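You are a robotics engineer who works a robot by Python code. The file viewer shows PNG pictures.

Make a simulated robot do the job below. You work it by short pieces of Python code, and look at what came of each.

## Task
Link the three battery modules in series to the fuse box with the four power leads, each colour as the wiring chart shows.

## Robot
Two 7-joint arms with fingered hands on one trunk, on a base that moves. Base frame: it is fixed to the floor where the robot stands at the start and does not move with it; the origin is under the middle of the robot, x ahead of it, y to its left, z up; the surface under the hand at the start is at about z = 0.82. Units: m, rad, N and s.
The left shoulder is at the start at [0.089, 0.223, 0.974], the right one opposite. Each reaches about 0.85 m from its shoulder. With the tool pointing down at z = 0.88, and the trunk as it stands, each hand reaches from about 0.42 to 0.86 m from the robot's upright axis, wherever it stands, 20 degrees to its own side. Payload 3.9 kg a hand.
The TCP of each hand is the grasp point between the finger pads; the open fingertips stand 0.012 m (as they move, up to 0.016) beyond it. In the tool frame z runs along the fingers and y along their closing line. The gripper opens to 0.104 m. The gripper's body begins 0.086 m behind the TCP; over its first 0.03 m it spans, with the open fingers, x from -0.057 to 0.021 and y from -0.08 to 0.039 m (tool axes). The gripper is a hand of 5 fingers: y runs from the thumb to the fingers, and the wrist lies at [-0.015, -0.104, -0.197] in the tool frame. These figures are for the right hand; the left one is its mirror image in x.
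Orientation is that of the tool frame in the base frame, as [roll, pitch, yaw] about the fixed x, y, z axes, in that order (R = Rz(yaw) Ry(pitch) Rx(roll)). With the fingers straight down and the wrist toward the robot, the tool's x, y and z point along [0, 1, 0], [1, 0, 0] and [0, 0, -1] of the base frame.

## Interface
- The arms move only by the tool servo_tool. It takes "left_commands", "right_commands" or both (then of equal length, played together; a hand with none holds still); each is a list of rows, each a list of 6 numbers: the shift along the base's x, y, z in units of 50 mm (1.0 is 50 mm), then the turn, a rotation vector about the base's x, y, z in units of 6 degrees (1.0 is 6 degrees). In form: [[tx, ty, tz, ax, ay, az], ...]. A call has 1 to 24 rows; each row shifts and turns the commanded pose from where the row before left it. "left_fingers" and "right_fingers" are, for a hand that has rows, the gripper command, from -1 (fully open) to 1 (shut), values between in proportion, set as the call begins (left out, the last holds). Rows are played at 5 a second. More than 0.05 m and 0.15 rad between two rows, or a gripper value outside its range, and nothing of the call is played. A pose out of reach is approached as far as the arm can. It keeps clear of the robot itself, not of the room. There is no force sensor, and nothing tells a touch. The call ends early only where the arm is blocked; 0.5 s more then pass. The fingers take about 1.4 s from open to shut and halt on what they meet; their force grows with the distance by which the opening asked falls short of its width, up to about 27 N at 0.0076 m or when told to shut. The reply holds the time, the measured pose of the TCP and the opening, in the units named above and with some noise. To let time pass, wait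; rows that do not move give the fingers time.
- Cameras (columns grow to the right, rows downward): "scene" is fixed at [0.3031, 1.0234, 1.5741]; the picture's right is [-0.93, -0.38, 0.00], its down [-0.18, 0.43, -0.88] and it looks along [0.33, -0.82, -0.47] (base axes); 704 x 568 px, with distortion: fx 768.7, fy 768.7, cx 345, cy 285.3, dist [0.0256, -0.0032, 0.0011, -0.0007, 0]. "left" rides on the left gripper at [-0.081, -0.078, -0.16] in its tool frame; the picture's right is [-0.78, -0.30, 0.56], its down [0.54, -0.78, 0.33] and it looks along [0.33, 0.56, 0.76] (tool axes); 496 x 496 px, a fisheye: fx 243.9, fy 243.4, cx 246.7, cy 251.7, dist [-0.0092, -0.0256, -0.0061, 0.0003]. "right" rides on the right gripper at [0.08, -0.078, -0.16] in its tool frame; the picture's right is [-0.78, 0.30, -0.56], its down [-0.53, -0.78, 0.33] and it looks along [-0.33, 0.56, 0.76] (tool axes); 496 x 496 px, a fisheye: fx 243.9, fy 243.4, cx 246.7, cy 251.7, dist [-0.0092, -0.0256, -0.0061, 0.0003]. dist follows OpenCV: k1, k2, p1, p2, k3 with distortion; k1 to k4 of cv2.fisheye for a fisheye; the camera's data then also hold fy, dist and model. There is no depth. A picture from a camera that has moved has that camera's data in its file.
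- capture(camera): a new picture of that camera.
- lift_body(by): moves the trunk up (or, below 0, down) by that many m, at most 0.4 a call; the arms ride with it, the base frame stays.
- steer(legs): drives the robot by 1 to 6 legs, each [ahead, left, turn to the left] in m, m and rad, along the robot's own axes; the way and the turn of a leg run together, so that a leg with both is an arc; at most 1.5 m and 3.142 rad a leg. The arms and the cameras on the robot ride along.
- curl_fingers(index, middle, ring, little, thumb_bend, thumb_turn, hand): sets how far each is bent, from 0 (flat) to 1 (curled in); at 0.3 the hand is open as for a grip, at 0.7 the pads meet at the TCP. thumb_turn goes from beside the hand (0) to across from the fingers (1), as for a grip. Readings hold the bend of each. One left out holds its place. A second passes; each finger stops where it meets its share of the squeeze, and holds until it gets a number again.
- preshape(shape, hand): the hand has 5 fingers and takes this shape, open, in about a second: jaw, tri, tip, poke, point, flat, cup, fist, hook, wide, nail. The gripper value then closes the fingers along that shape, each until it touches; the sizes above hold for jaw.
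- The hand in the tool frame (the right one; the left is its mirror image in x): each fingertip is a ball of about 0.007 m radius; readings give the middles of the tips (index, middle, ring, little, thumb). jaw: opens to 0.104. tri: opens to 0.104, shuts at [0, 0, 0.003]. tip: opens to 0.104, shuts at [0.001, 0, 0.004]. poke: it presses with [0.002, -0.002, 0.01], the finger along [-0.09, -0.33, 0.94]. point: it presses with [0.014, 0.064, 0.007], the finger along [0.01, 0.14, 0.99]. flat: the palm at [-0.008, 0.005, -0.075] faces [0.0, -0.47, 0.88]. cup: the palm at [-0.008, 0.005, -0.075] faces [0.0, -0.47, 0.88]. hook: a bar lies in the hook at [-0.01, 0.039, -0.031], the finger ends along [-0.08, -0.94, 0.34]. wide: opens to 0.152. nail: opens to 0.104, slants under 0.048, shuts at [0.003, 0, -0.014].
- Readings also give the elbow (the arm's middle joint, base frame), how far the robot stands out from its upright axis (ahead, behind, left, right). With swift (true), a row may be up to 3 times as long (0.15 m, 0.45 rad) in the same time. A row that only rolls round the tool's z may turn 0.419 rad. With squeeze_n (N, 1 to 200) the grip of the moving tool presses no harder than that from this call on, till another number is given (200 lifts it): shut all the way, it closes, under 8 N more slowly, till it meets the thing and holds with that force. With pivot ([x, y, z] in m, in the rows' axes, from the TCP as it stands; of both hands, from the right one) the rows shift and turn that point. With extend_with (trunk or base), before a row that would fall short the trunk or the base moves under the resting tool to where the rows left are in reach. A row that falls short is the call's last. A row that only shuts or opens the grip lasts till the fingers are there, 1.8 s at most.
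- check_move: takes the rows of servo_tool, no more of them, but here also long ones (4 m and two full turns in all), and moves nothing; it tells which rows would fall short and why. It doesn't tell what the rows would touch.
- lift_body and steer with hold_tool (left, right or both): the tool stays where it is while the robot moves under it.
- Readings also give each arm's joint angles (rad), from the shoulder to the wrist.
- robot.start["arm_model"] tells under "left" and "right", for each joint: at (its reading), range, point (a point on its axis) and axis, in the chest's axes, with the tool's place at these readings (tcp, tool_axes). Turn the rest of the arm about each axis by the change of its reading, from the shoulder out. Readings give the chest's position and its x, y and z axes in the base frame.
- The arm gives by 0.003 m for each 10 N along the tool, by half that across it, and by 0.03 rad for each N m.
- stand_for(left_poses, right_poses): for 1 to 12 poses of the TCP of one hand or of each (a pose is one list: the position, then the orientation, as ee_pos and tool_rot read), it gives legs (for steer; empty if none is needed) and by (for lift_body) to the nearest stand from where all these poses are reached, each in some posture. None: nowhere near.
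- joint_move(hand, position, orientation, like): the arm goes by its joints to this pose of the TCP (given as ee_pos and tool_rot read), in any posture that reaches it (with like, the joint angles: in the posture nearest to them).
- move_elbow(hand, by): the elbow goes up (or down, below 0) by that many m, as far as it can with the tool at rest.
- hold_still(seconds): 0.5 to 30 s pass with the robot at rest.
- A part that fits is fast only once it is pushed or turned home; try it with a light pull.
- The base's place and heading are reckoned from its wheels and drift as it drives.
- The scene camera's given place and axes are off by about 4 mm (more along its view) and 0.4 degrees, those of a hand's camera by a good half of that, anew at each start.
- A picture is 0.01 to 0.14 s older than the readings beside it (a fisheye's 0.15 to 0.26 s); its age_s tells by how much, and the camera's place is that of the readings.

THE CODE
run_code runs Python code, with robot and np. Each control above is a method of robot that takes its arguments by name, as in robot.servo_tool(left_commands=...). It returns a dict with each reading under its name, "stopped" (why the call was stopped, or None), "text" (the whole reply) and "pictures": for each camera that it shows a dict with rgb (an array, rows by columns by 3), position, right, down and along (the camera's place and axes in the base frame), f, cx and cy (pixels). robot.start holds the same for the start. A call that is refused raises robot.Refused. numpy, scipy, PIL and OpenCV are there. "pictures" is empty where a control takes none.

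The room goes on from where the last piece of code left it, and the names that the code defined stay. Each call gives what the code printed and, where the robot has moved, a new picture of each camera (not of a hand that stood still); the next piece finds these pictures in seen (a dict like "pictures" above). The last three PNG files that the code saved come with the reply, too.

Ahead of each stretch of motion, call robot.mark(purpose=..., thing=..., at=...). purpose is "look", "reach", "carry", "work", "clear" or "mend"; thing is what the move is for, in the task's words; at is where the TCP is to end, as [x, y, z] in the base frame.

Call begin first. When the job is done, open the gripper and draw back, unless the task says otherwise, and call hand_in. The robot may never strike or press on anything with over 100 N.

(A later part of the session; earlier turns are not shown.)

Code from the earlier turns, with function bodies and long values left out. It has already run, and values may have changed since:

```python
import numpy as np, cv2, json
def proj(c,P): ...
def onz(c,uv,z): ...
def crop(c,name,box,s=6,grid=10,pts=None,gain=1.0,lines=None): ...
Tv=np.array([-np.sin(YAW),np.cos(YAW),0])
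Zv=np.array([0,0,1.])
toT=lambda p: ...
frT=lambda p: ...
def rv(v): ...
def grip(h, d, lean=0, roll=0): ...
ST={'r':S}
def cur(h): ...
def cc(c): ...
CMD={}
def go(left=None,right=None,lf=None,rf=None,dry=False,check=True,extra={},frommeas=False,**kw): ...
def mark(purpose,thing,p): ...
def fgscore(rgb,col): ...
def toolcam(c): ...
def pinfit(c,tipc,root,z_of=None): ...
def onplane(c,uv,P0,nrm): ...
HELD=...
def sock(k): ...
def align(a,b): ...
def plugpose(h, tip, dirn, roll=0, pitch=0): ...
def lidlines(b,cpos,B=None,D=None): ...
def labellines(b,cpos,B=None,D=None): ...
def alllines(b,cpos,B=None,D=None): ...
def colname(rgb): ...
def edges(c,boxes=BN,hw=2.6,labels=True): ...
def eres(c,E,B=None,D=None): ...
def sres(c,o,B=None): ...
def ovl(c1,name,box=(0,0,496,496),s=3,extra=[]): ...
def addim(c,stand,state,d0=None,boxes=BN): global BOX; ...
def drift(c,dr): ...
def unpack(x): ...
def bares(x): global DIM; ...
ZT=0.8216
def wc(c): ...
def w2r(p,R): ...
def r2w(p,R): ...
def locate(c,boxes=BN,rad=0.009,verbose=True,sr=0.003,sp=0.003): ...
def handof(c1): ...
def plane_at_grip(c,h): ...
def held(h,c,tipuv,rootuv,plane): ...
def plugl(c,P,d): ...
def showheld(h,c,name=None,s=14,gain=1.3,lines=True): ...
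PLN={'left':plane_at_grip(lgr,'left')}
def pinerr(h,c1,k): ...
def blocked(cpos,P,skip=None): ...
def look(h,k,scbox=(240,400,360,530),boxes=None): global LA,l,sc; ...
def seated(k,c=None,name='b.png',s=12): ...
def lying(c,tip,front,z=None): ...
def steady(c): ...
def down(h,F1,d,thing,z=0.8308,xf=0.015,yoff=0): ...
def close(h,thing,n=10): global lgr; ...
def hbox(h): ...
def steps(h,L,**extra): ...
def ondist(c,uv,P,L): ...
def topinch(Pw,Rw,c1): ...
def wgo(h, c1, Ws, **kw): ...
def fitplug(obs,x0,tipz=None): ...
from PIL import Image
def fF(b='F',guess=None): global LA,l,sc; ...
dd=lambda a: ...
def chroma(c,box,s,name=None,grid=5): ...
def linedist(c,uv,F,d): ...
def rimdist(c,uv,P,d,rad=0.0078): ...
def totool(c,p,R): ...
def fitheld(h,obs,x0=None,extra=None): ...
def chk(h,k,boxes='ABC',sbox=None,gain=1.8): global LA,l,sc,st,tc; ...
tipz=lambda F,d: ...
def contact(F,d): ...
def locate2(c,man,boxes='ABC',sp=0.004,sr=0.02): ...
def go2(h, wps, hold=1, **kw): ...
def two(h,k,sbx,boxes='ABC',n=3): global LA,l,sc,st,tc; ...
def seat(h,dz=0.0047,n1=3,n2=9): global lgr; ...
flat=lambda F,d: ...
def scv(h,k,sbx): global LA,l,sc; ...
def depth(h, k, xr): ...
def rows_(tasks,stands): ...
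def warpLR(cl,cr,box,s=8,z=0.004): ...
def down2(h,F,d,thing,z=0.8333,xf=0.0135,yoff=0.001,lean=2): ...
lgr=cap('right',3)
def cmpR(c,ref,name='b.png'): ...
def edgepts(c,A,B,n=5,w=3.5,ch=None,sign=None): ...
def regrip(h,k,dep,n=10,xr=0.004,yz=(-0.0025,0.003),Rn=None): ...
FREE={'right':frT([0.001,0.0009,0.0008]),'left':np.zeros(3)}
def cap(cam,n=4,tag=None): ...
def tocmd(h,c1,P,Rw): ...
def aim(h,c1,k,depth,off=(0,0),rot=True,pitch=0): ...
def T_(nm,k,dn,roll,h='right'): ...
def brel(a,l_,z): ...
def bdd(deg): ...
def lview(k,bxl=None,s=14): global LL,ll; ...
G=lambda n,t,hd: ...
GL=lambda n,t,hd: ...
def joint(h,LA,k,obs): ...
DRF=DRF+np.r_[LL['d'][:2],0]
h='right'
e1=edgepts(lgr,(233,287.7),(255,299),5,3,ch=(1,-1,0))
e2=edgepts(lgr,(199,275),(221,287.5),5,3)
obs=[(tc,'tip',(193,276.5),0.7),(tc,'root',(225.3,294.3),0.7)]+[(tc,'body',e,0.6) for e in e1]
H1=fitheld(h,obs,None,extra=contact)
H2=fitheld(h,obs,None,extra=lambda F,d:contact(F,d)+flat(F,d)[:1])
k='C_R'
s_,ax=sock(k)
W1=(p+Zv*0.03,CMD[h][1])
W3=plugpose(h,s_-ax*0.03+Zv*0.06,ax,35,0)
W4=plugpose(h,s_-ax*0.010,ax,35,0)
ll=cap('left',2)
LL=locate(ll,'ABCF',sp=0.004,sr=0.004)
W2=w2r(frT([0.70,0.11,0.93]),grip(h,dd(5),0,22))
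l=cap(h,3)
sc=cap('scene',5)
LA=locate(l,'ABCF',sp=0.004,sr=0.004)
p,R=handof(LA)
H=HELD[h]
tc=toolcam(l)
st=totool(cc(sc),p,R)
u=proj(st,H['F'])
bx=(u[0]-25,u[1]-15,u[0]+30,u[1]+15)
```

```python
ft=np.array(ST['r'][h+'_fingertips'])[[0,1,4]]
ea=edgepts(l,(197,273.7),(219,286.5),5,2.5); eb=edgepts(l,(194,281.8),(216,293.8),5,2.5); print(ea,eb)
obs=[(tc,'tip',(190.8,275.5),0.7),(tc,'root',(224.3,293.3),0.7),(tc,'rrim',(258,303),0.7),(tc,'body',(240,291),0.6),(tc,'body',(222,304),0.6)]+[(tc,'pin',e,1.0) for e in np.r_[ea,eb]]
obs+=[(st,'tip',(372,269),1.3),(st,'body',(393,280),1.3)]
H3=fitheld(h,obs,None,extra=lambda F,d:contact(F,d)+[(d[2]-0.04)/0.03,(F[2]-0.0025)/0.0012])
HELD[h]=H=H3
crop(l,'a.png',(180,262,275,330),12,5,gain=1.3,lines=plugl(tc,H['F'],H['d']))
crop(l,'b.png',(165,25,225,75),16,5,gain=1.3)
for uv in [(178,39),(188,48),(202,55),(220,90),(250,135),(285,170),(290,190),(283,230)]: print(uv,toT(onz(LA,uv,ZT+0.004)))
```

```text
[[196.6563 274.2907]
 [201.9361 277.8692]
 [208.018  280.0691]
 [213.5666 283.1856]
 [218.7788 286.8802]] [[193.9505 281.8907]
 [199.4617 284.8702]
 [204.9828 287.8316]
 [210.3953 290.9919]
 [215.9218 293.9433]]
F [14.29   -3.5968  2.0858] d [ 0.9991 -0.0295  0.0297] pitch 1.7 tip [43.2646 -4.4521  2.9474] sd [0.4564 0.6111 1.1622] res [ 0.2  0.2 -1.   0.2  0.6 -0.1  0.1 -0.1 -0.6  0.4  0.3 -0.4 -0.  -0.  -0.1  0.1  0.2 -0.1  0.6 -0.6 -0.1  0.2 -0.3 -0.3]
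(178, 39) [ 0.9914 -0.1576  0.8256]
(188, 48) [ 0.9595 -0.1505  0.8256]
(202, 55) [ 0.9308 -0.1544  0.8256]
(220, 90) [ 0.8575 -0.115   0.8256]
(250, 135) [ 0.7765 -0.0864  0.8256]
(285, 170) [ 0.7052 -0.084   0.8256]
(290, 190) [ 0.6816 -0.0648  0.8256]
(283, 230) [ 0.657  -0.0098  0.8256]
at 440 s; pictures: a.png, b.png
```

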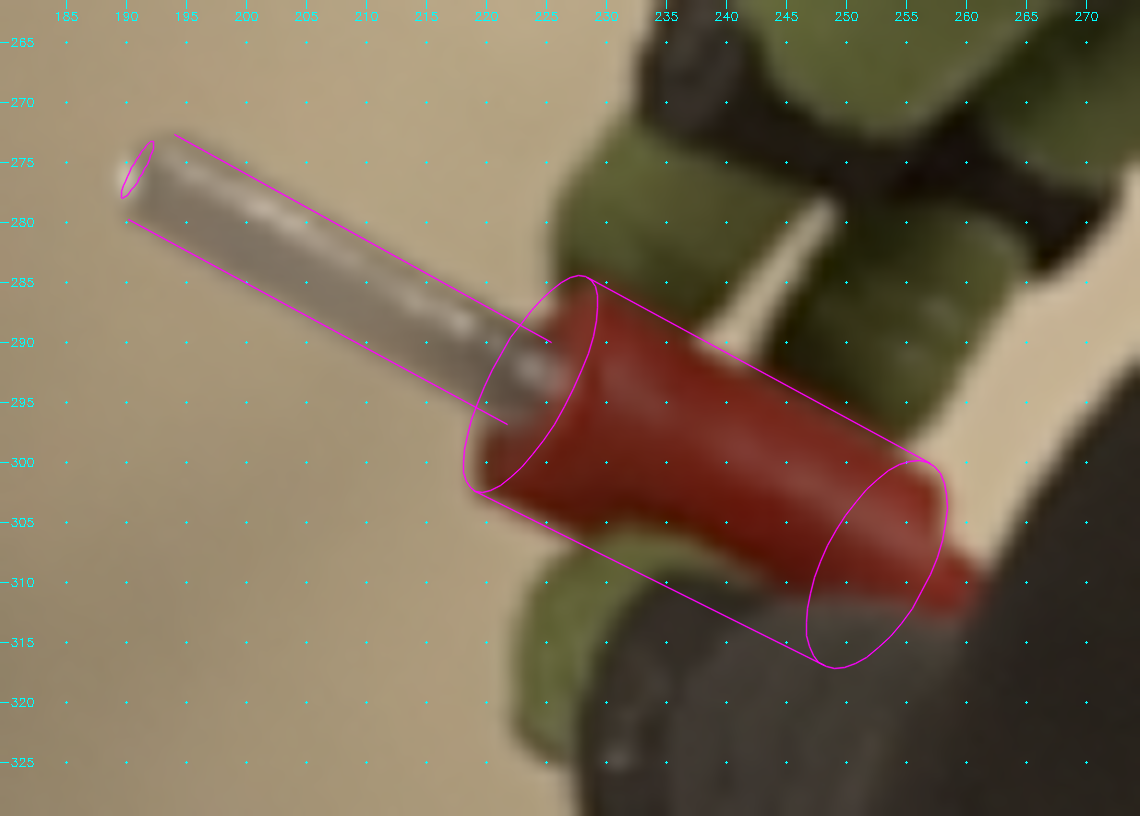

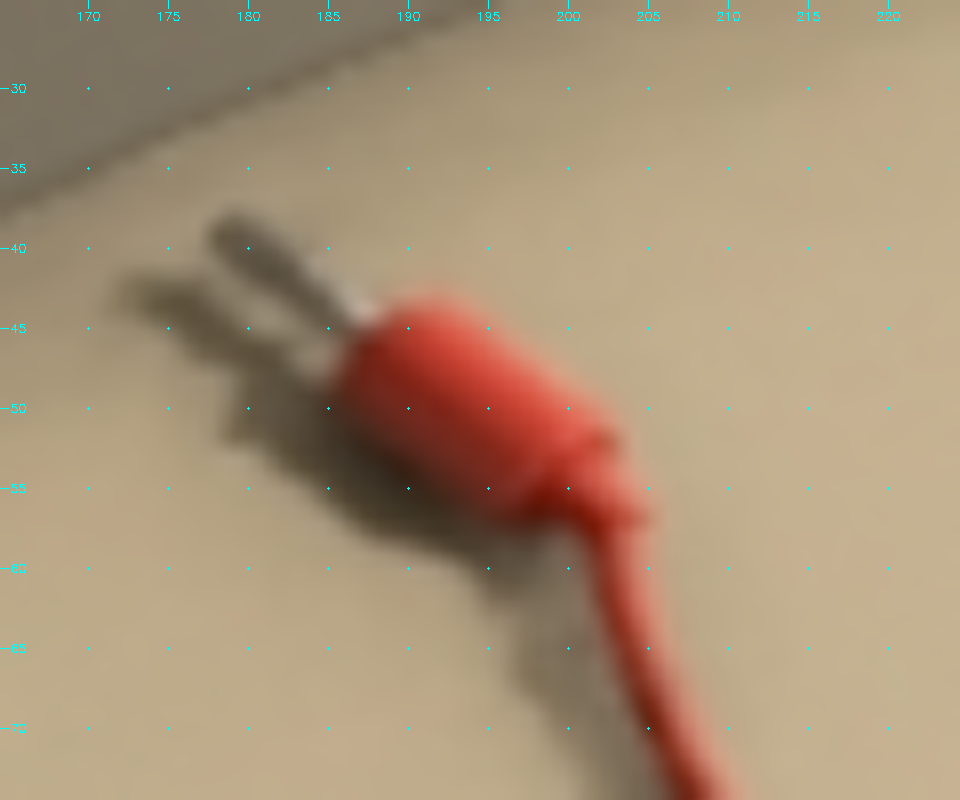

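```python
k='C_R'; s_,ax=sock(k)
W3=w2r(*plugpose(h,s_-ax*0.022+Zv*0.025-Tv*0.04,ax,35,0))
W4=w2r(*plugpose(h,s_-ax*0.010,ax,35,0))
mark('carry','red lead plug to module C +',W4[0])
go2(h,[W3,W4],hold=3,v=0.022,blend=0.02)
two(h,k,None,'ABCF')
im=lview(k,(408,95,450,133)); Image.fromarray(im).save('b.png')
p,R=handof(LA); H=HELD[h]
Image.fromarray(np.hstack([crop(ll,None,(408,95,450,133),14,5,gain=1.8),crop(ll,None,(408,95,450,133),14,5,gain=1.8,lines=plugl(LL,p+R@H['F'],R@H['d']),pts=[proj(LL,s_)])])).save('b.png')
```

```text
t=442.9 right T=[0.7366 0.2553 0.8724] w=0.0093 q=[1.103, 0.347, -1.372, 1.501, 1.114, -1.602, 2.979] elb=[ 0.6382 -0.0624  1.1045] err_mm=[-0.8  0.9  1.2] err_deg=[-0.31 -0.08  0.17]
[[0.0093, 0.0111, 0.006], [-0.0082, 0.0098, 0.0038], [-0.0248, -0.0044, -0.0644], [-0.0368, -0.0059, -0.0692], [0.0018, -0.0158, 0.003]]
right 3 screws 35 edge pts; shift [ 1.4  1.1 -2.7] turn [-0.08  0.01  0.03] res 0.25 0.13
pin end vs socket (in, left, up) mm [-10.2   0.6  -0.5] yaw 0.3 pitch up 0.0
at 443 s; pictures: scene, right, a.png, b.png
```

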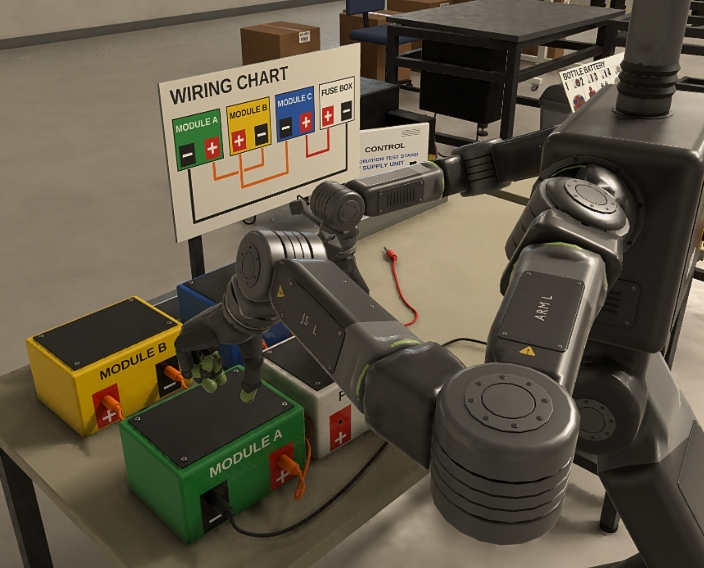

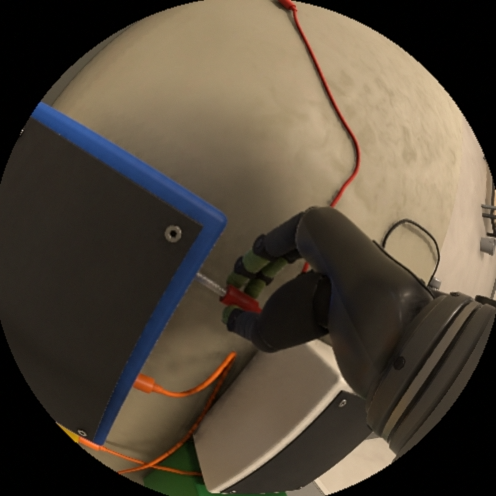

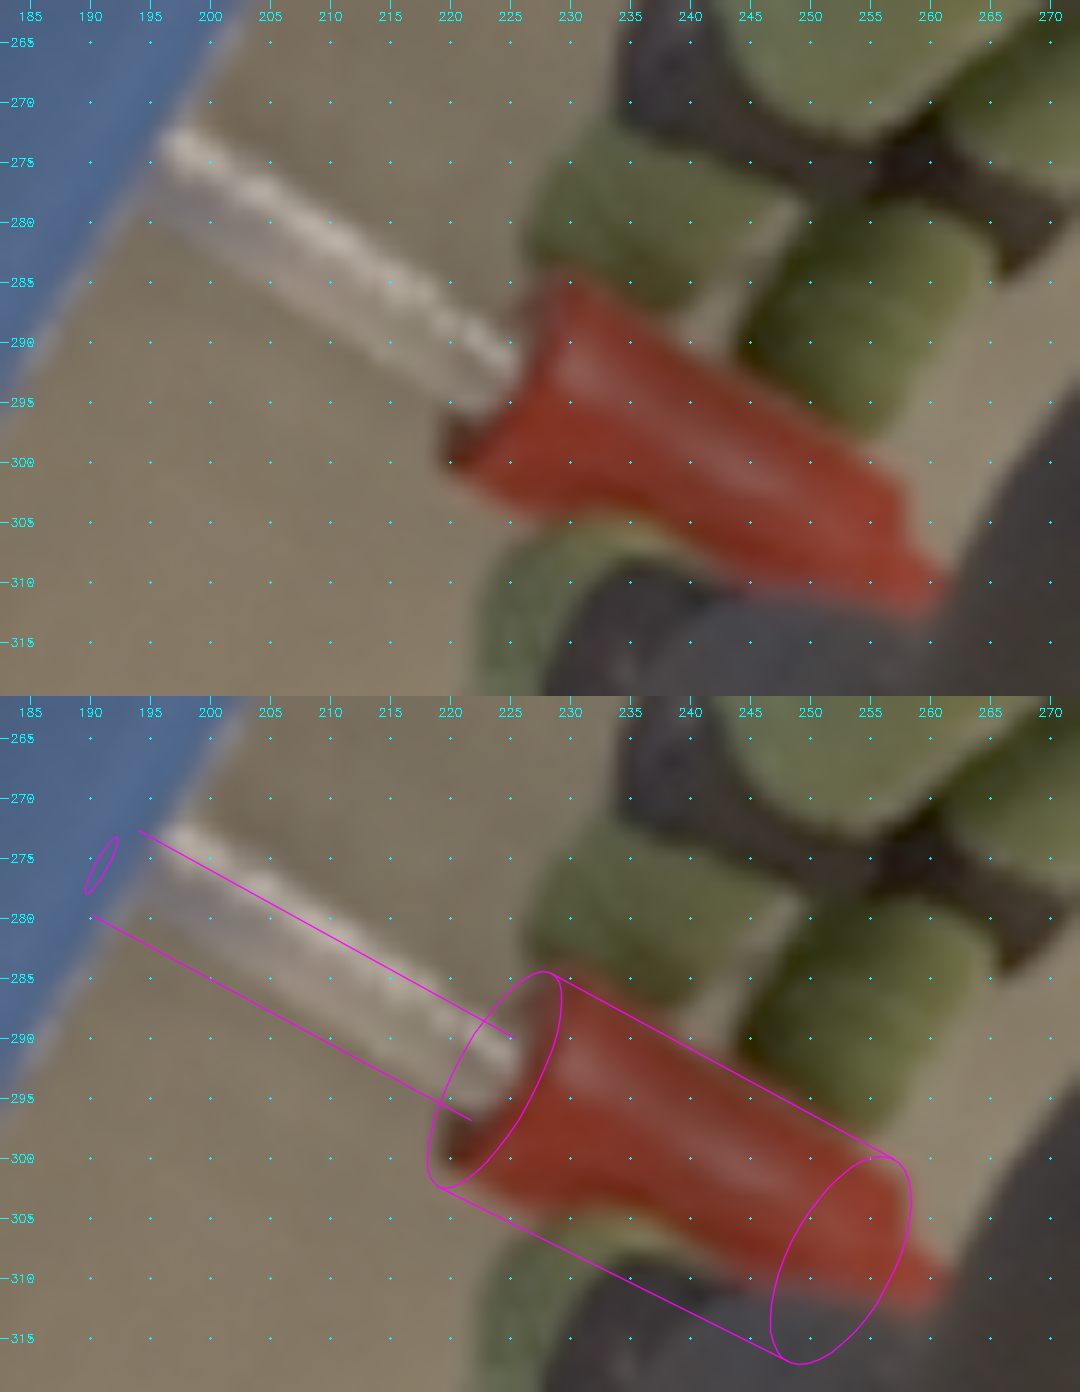

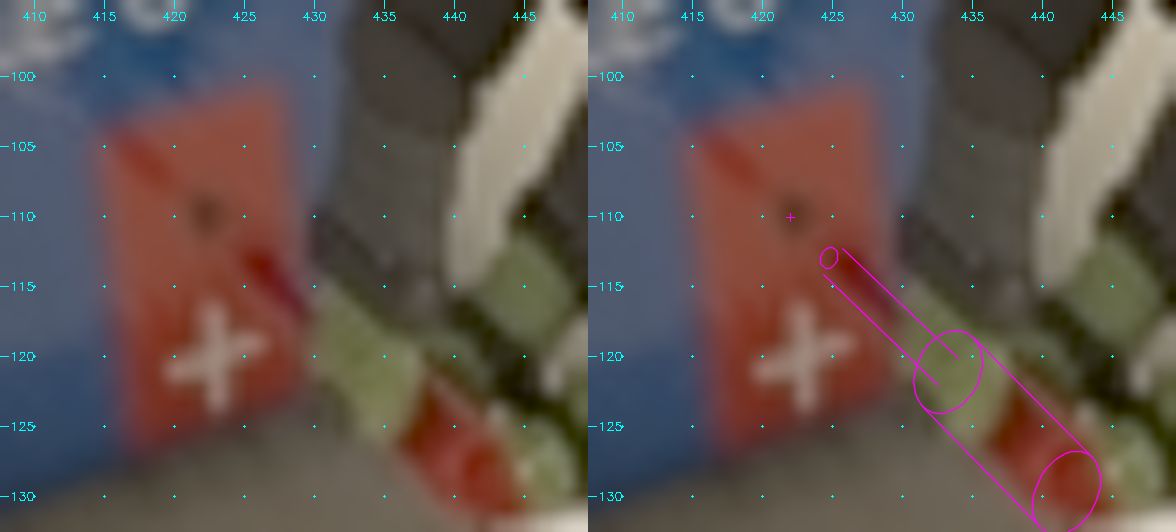

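```python
ft=np.array(ST['r'][h+'_fingertips'])[[0,1,4]]
ea=edgepts(l,(200,272.7),(222,287),5,2.5); eb=edgepts(l,(197,281.3),(217,294),5,2.5); ec=edgepts(l,(233,285.8),(255,300),5,3,ch=(1,-1,0)); print(ea,eb,ec)
crop(l,'a.png',(183,262,273,320),12,5,gain=1.8,pts=np.r_[ea,eb,ec])
lt=totool(LL,p,R)
obs=[(tc,'root',(224.7,292.3),0.7),(tc,'rrim',(258,304),0.7),(tc,'body',(222,302.6),0.6)]+[(tc,'pin',e,1.0) for e in np.r_[ea,eb]]+[(tc,'body',e,0.7) for e in ec]
H4=fitheld(h,obs,None,extra=lambda F,d:contact(F,d)+[(d[2]-0.03)/0.04,(F[2]-0.0021)/0.0012])
HELD[h]=H=H4; pinerr(h,LA,k)
crop(l,'b.png',(183,262,273,320),12,5,gain=1.8,lines=plugl(tc,H['F'],H['d']))
Image.fromarray(np.hstack([crop(ll,None,(415,100,450,135),16,5,gain=1.5),crop(ll,None,(415,100,450,135),16,5,gain=1.5,lines=plugl(LL,p+R@H['F'],R@H['d']),pts=[proj(LL,s_)])])).save('c.png')
```

```text
[[199.6839 273.1863]
 [205.2057 276.7277]
 [210.7546 280.2276]
 [216.2395 283.8257]
 [221.4941 287.7783]] [[197.3751 280.7093]
 [202.2558 284.0721]
 [207.2795 287.2098]
 [212.3298 290.3056]
 [217.3228 293.4917]] [[232.967  285.8511]
 [238.382  289.5328]
 [244.1201 292.7139]
 [249.7367 296.0833]
 [255.2052 299.682 ]]
F [13.923  -2.4129  2.7156] d [0.9993 0.0172 0.0338] pitch 1.9 tip [42.9021 -1.9132  3.6964] sd [0.6185 0.7616 1.4769] res [-0.9  0.3  0.7 -0.4 -0.  -0.1 -0.2 -0.4 -1.1 -0.3  0.   0.1  0.2  0.4  0.4 -0.1  0.3  0.3 -0.2  1.3  0.1  0.1  0.5]
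pin end vs socket (in, left, up) mm [-10.6  -1.1  -2.6] yaw -1.7 pitch up -1.7
at 443 s; pictures: a.png, b.png, c.png
```

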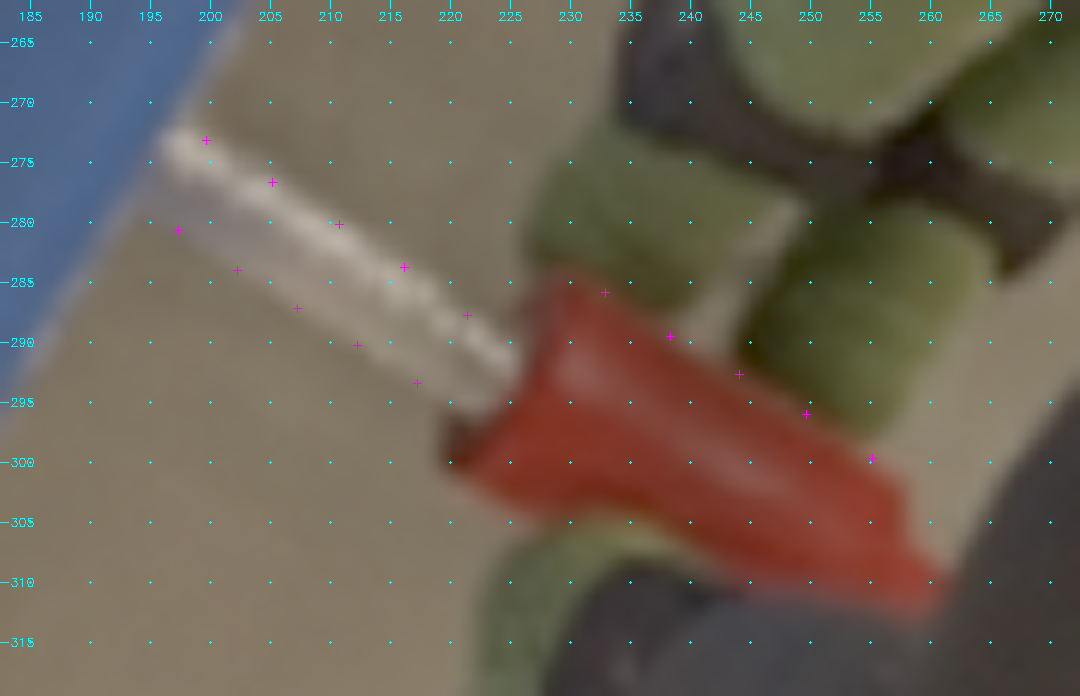

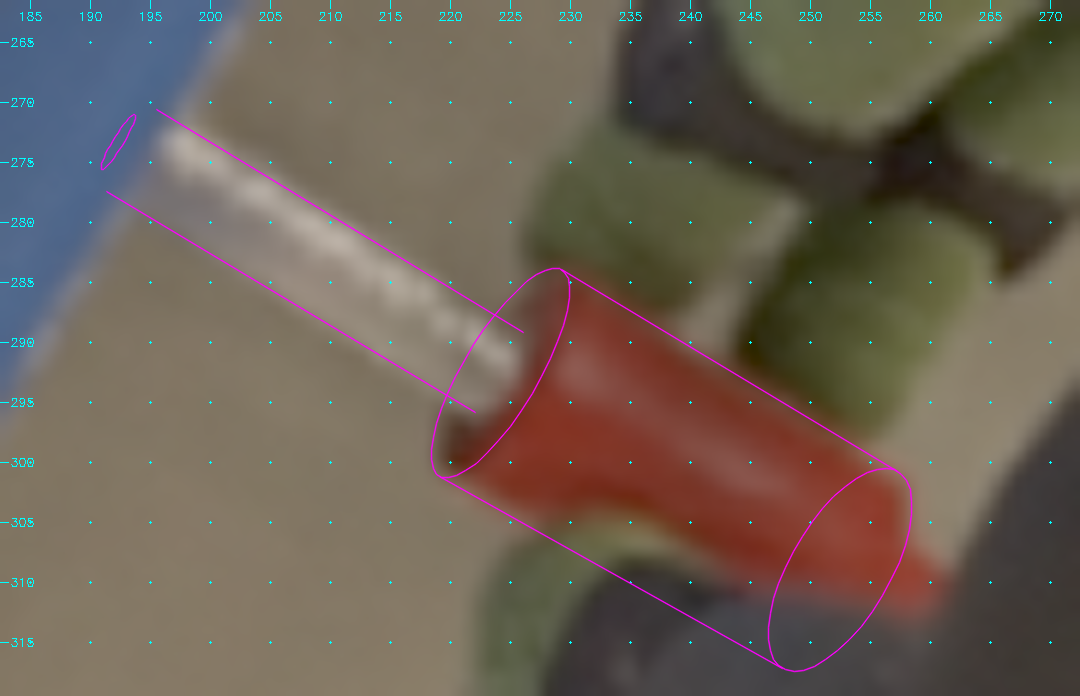

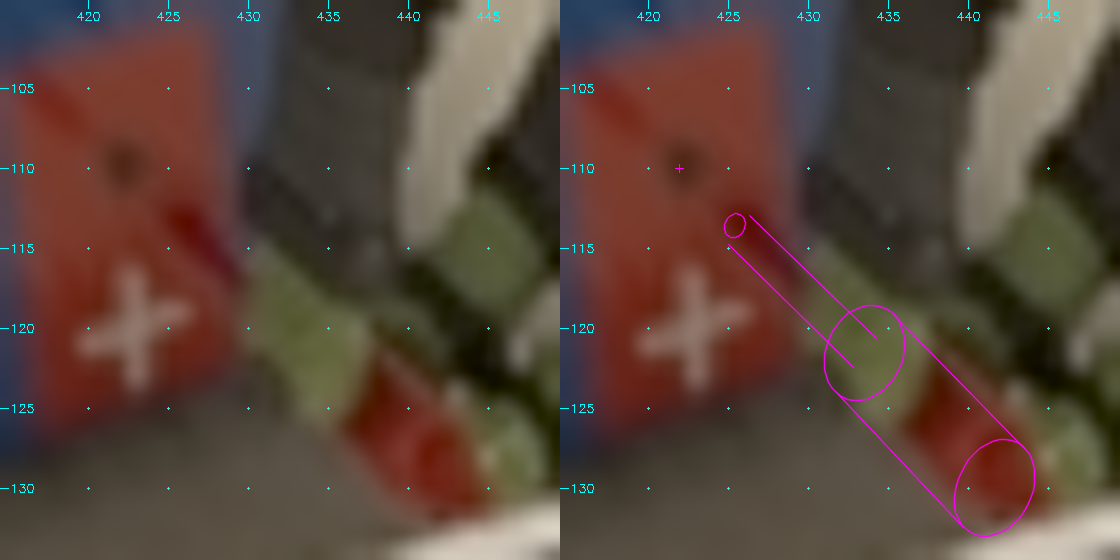

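```python
H['F']=H['F']+R.T@Zv*0.0004; dW=R@H['d']+Zv*0.012; H['d']=R.T@dW/np.linalg.norm(dW); pinerr(h,LA,k)
W=aim(h,LA,k,-0.0025)
mark('work','red lead plug into module C +',W[0]+ax*0.03)
go2(h,[W],hold=3,v=0.005)
two(h,k,None,'ABCF')
def lshow(bx=(415,100,450,135)):
    global p,R
    lview(k); p,R=handof(LA); H=HELD[h]
    Image.fromarray(np.hstack([crop(ll,None,bx,16,5,gain=1.3),crop(ll,None,bx,16,5,gain=1.3,lines=plugl(LL,p+R@H['F'],R@H['d']),pts=[proj(LL,sock(k)[0])])])).save('c.png')
lshow()
```

```text
pin end vs socket (in, left, up) mm [-10.6  -1.1  -1.8] yaw -1.7 pitch up -1.0
t=444.5 right T=[0.7447 0.2531 0.8716] w=0.0081 q=[1.11, 0.347, -1.374, 1.484, 1.103, -1.59, 2.941] elb=[ 0.6405 -0.0661  1.1055] err_mm=[-0.9 -1.  -0.6] err_deg=[-0.23  0.01 -0.24]
[[0.01, 0.0094, 0.0049], [-0.0082, 0.0098, 0.0038], [-0.0248, -0.0044, -0.0644], [-0.0368, -0.0059, -0.0692], [0.0014, -0.0153, 0.0031]]
right 3 screws 37 edge pts; shift [ 1.7  1.6 -1.6] turn [-0.12 -0.07 -0.04] res 0.29 0.15
pin end vs socket (in, left, up) mm [-2.6 -0.5 -1.1] yaw -0.4 pitch up -0.1
at 445 s; pictures: scene, right, a.png, c.png
```

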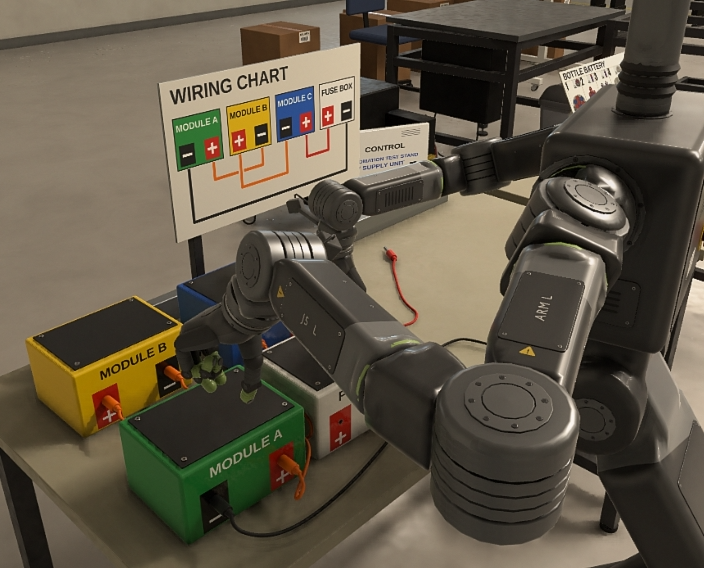

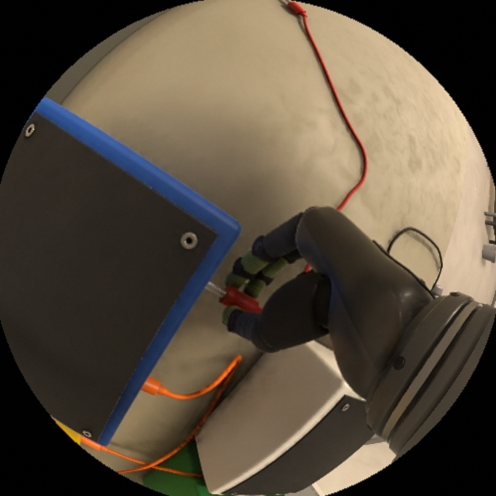

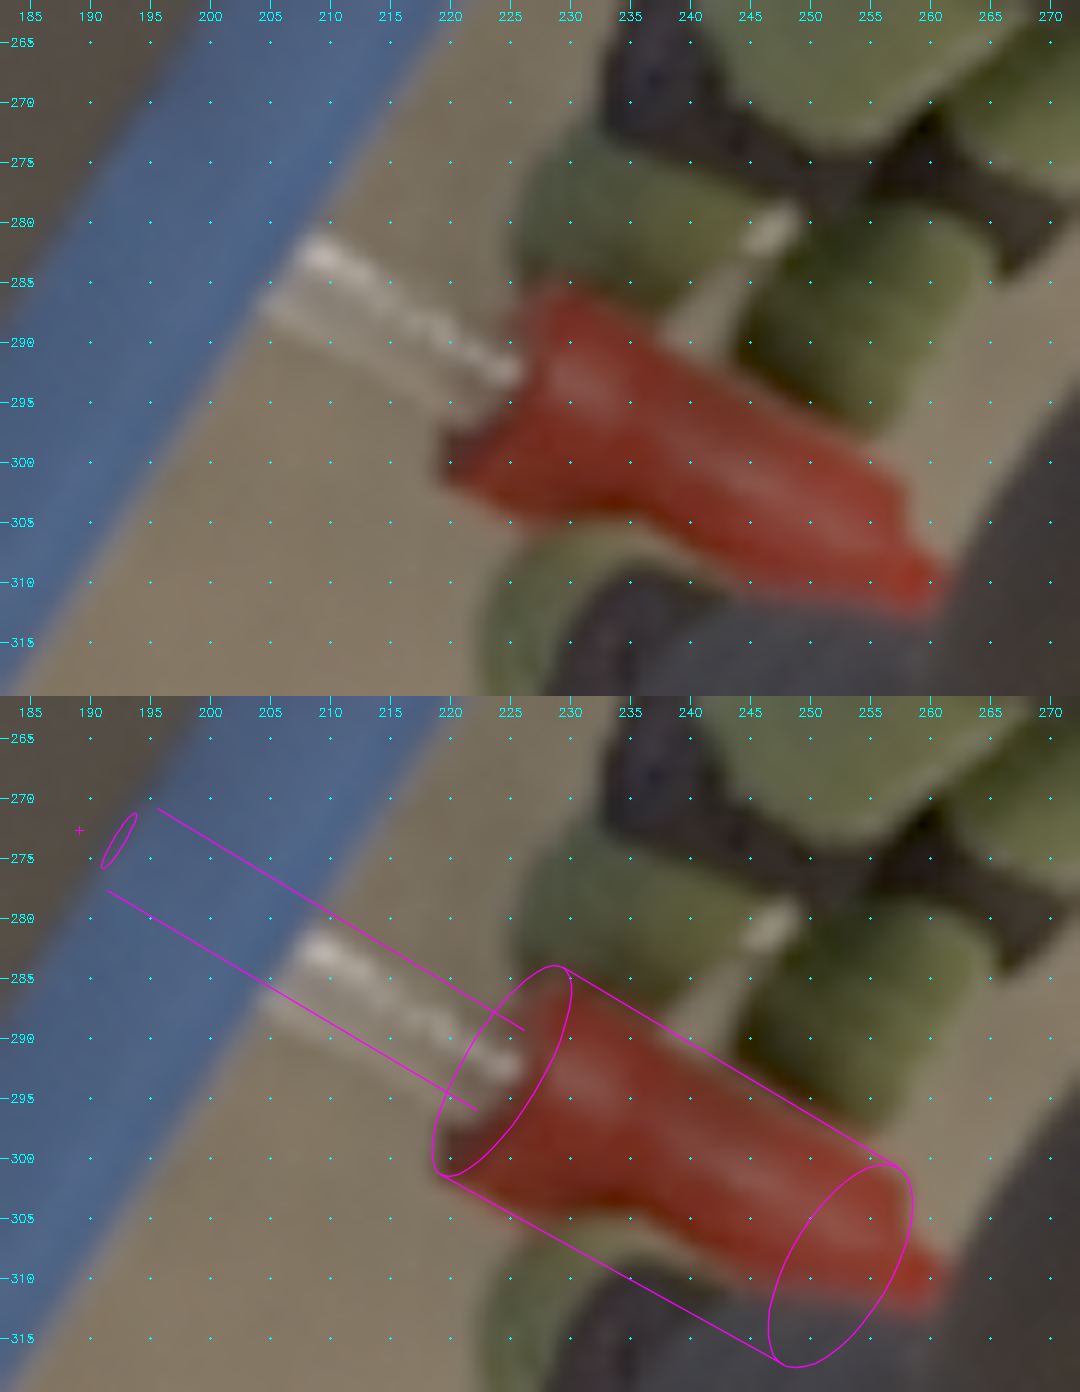

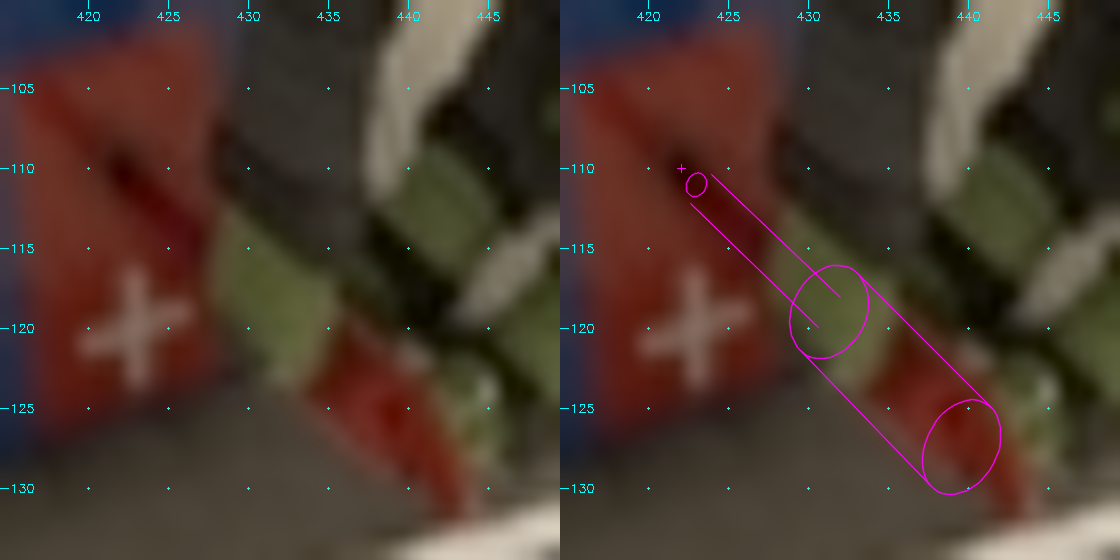

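```python
two(h,k,None,'ABCF'); ft=np.array(ST['r'][h+'_fingertips'])[[0,1,4]]
ea=edgepts(l,(210,280.5),(222,287.5),4,2.5); eb=edgepts(l,(207,289),(217,294.5),4,2.5); ec=edgepts(l,(233,287),(255,299.5),5,3,ch=(1,-1,0)); print(ea,eb,ec)
obs=[(tc,'root',(224.3,293.3),0.7),(tc,'rrim',(258,304),0.7),(tc,'body',(222,303.6),0.6)]+[(tc,'pin',e,1.0) for e in np.r_[ea,eb]]+[(tc,'body',e,0.7) for e in ec]
H5=fitheld(h,obs,None,extra=lambda F,d:contact(F,d)+[(d[2]-0.03)/0.03,(F[2]-0.0021)/0.001])
for Hx in (H3,H5): HELD[h]=H=Hx; pinerr(h,LA,k)
crop(l,'b.png',(183,262,273,320),12,5,gain=1.8,lines=plugl(tc,H['F'],H['d']),pts=[proj(LA,s_)]); lshow()
```

```text
[[0.01, 0.0094, 0.0049], [-0.0082, 0.0098, 0.0038], [-0.0248, -0.0044, -0.0644], [-0.0368, -0.0059, -0.0692], [0.0014, -0.0153, 0.0031]]
right 3 screws 37 edge pts; shift [ 1.8  1.6 -1.6] turn [-0.11 -0.06 -0.05] res 0.28 0.16
pin end vs socket (in, left, up) mm [-2.7 -0.5 -1.2] yaw -0.4 pitch up -0.1
[[209.4029 281.5237]
 [213.4912 283.7055]
 [217.0119 286.8605]
 [221.0477 289.1325]] [[206.8513 289.2703]
 [210.2737 290.9418]
 [213.6841 292.635 ]
 [217.0367 294.4333]] [[233.0011 286.998 ]
 [238.2936 290.4882]
 [244.0312 293.195 ]
 [249.5835 296.2281]
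 [255.041  299.4278]]
F [13.8931 -3.4564  2.6242] d [ 0.9991 -0.0351  0.0223] pitch 1.3 tip [42.8679 -4.4755  3.2718] sd [0.6018 0.7148 1.229 ] res [-0.8  0.5  0.6 -0.6 -0.   0.  -1.  -1.1  0.1  0.  -0.1 -0.1  0.4 -0.4  0.1  0.  -0.3  0.3  0.3 -0.3  0.5]
pin end vs socket (in, left, up) mm [-2.3  1.2  0.1] yaw 1.7 pitch up 1.0
pin end vs socket (in, left, up) mm [-2.7  1.4 -0.1] yaw 1.7 pitch up 1.5
at 445 s; pictures: a.png, b.png, c.png
```

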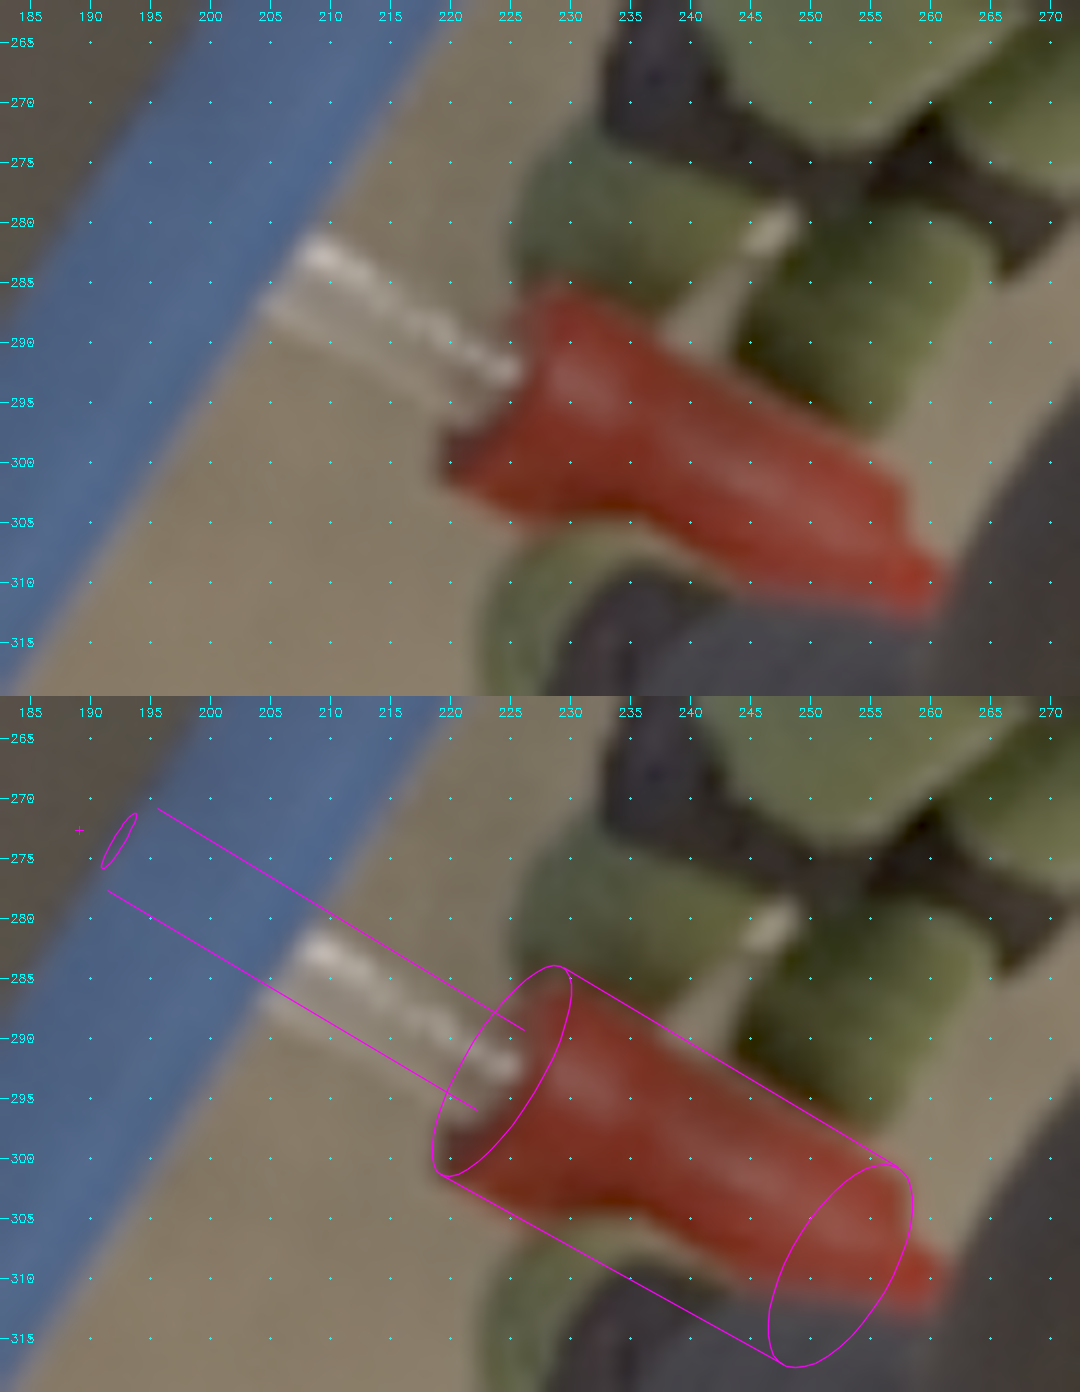

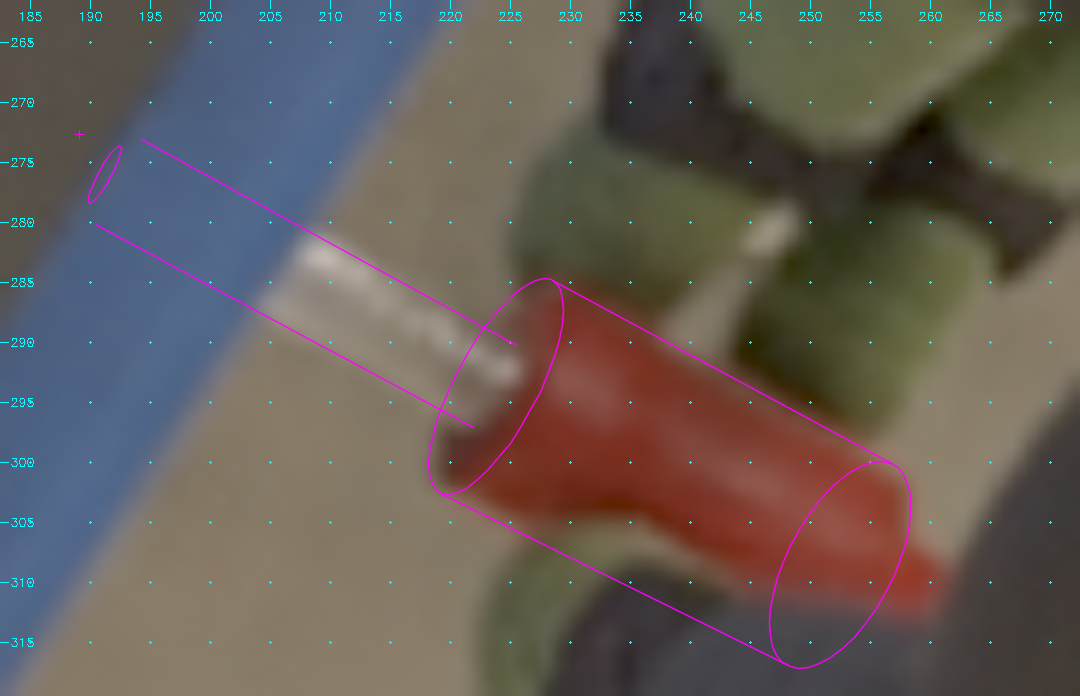

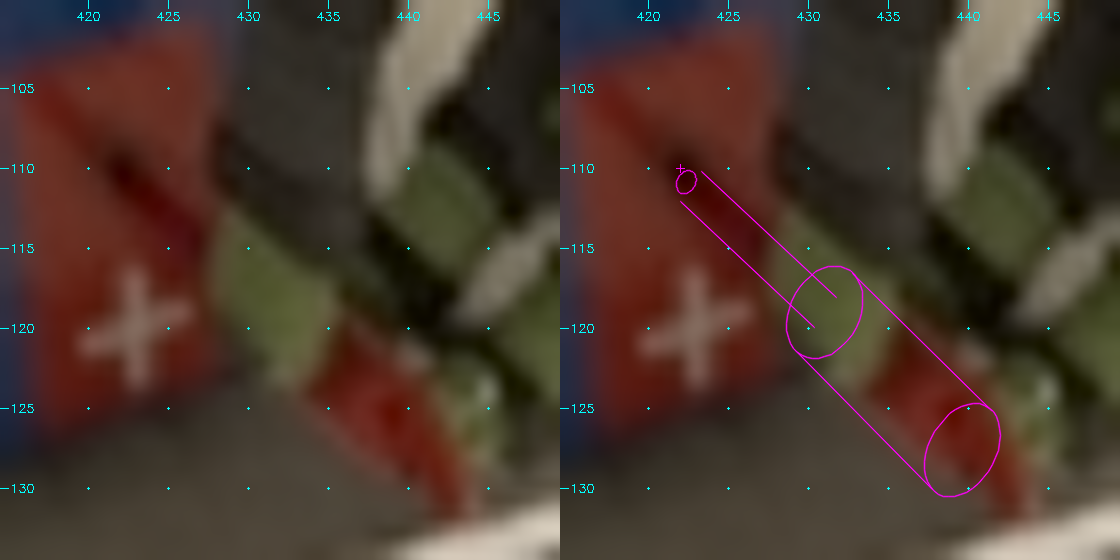

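```python
a_=rv(-Zv*DRF[2])@ax; FREE[h]=np.mean([CMD[h][0]-cur(h)[0],CMD[h][0]-np.array(l['st'][h+'_ee_pos'])],0)
p_,R_=CMD[h]; pa,Ra=aim(h,LA,k,-0.0015,off=(0.0002,0.0))
go2(h,[(pa,Ra)],hold=1,v=0.004)
steps(h,[a_*0.0016]*4+[a_*0]*3)
two(h,k,None,'ABCF'); lshow()
```

```text
t=445.3 right T=[0.7453 0.2538 0.8735] w=0.0076 q=[1.11, 0.339, -1.36, 1.459, 1.126, -1.602, 2.946] elb=[ 0.6416 -0.0631  1.107 ] err_mm=[-1.4 -0.4  0. ] err_deg=[-0.29  0.14  0.15]
t=447.0 right T=[0.7517 0.2551 0.8735] w=0.0077 q=[1.114, 0.332, -1.356, 1.433, 1.126, -1.597, 2.927] elb=[ 0.6434 -0.0597  1.1086] err_mm=[-1.4  0.9  0. ] err_deg=[-0.3   0.02  0.09]
[[0.009, 0.0101, 0.0056], [-0.008, 0.0102, 0.005], [-0.0248, -0.0044, -0.0644], [-0.0368, -0.0059, -0.0692], [0.0014, -0.0153, 0.0031]]
right 4 screws 36 edge pts; shift [-0.5  1.  -2.7] turn [-0.04 -0.03  0.1 ] res 0.39 0.13
pin end vs socket (in, left, up) mm [ 5.2  1.  -0.1] yaw 0.2 pitch up 0.1
at 447 s; pictures: scene, right, a.png, c.png
```

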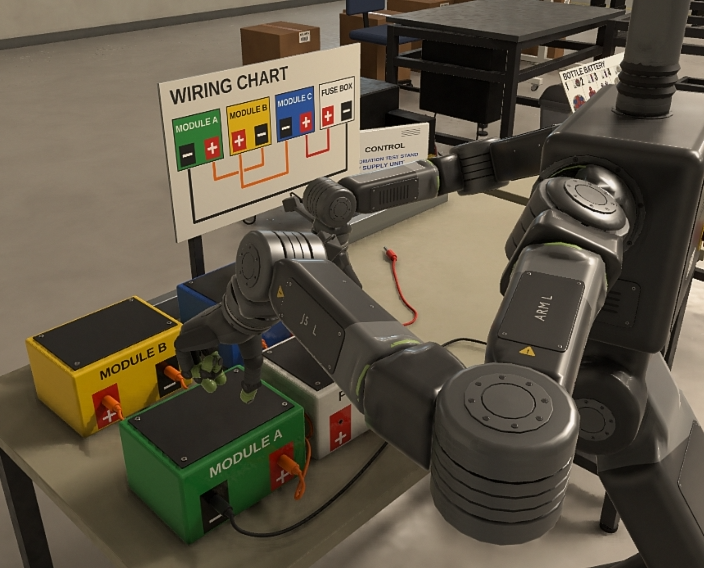

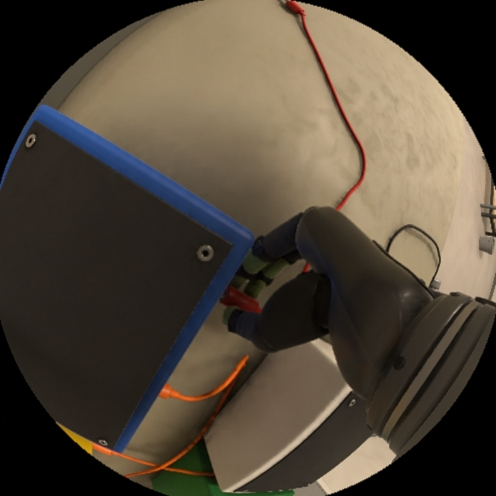

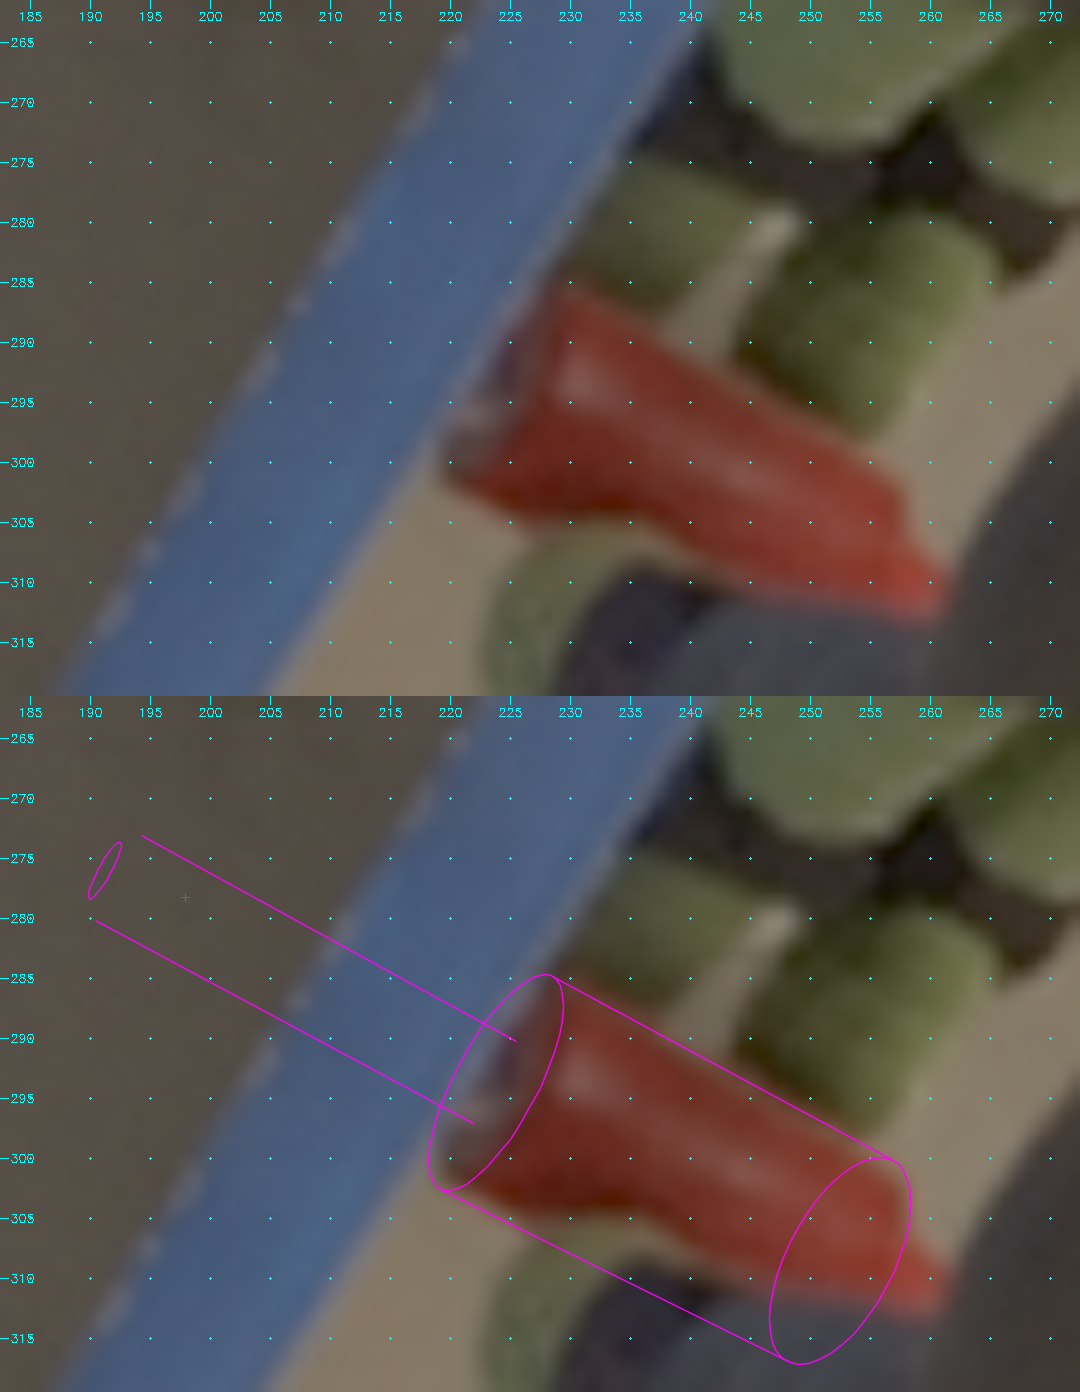

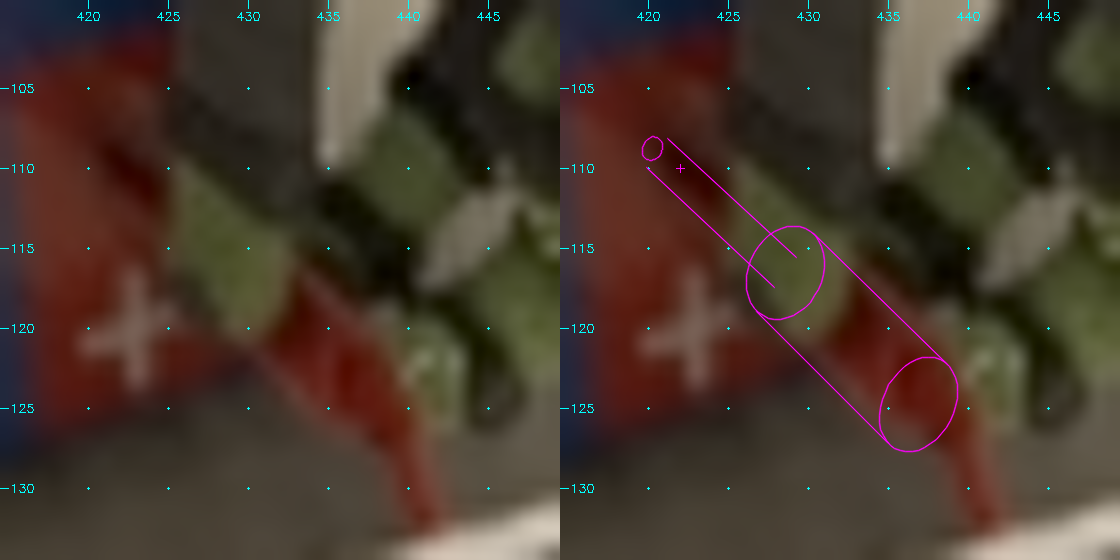

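```python
steps(h,[a_*0.002]*7+[a_*0]*2,squeeze_n=13)
two(h,k,None,'ABCF'); lshow((412,97,447,132))
print('lag',toT(CMD[h][0]-FREE[h]-cur(h)[0])*1000)
```

```text
t=448.9 right T=[0.7643 0.2554 0.8733] w=0.0075 q=[1.122, 0.321, -1.349, 1.375, 1.131, -1.59, 2.88] elb=[ 0.6443 -0.0565  1.1086] err_mm=[-2.7  1.3 -0.2] err_deg=[-0.29  0.2   0.21]
[[0.009, 0.0101, 0.0056], [-0.0086, 0.0095, 0.0051], [-0.0248, -0.0044, -0.0644], [-0.0368, -0.0059, -0.0692], [-0.0007, -0.0151, 0.0038]]
right 4 screws 37 edge pts; shift [ 0.7  1.2 -0.9] turn [0.06 0.05 0.06] res 0.44 0.11
pin end vs socket (in, left, up) mm [17.6  0.3 -0.5] yaw 0.3 pitch up -0.1
lag [ 1.8494 -2.2837 -0.4645]
at 449 s; pictures: scene, right, a.png, c.png
```

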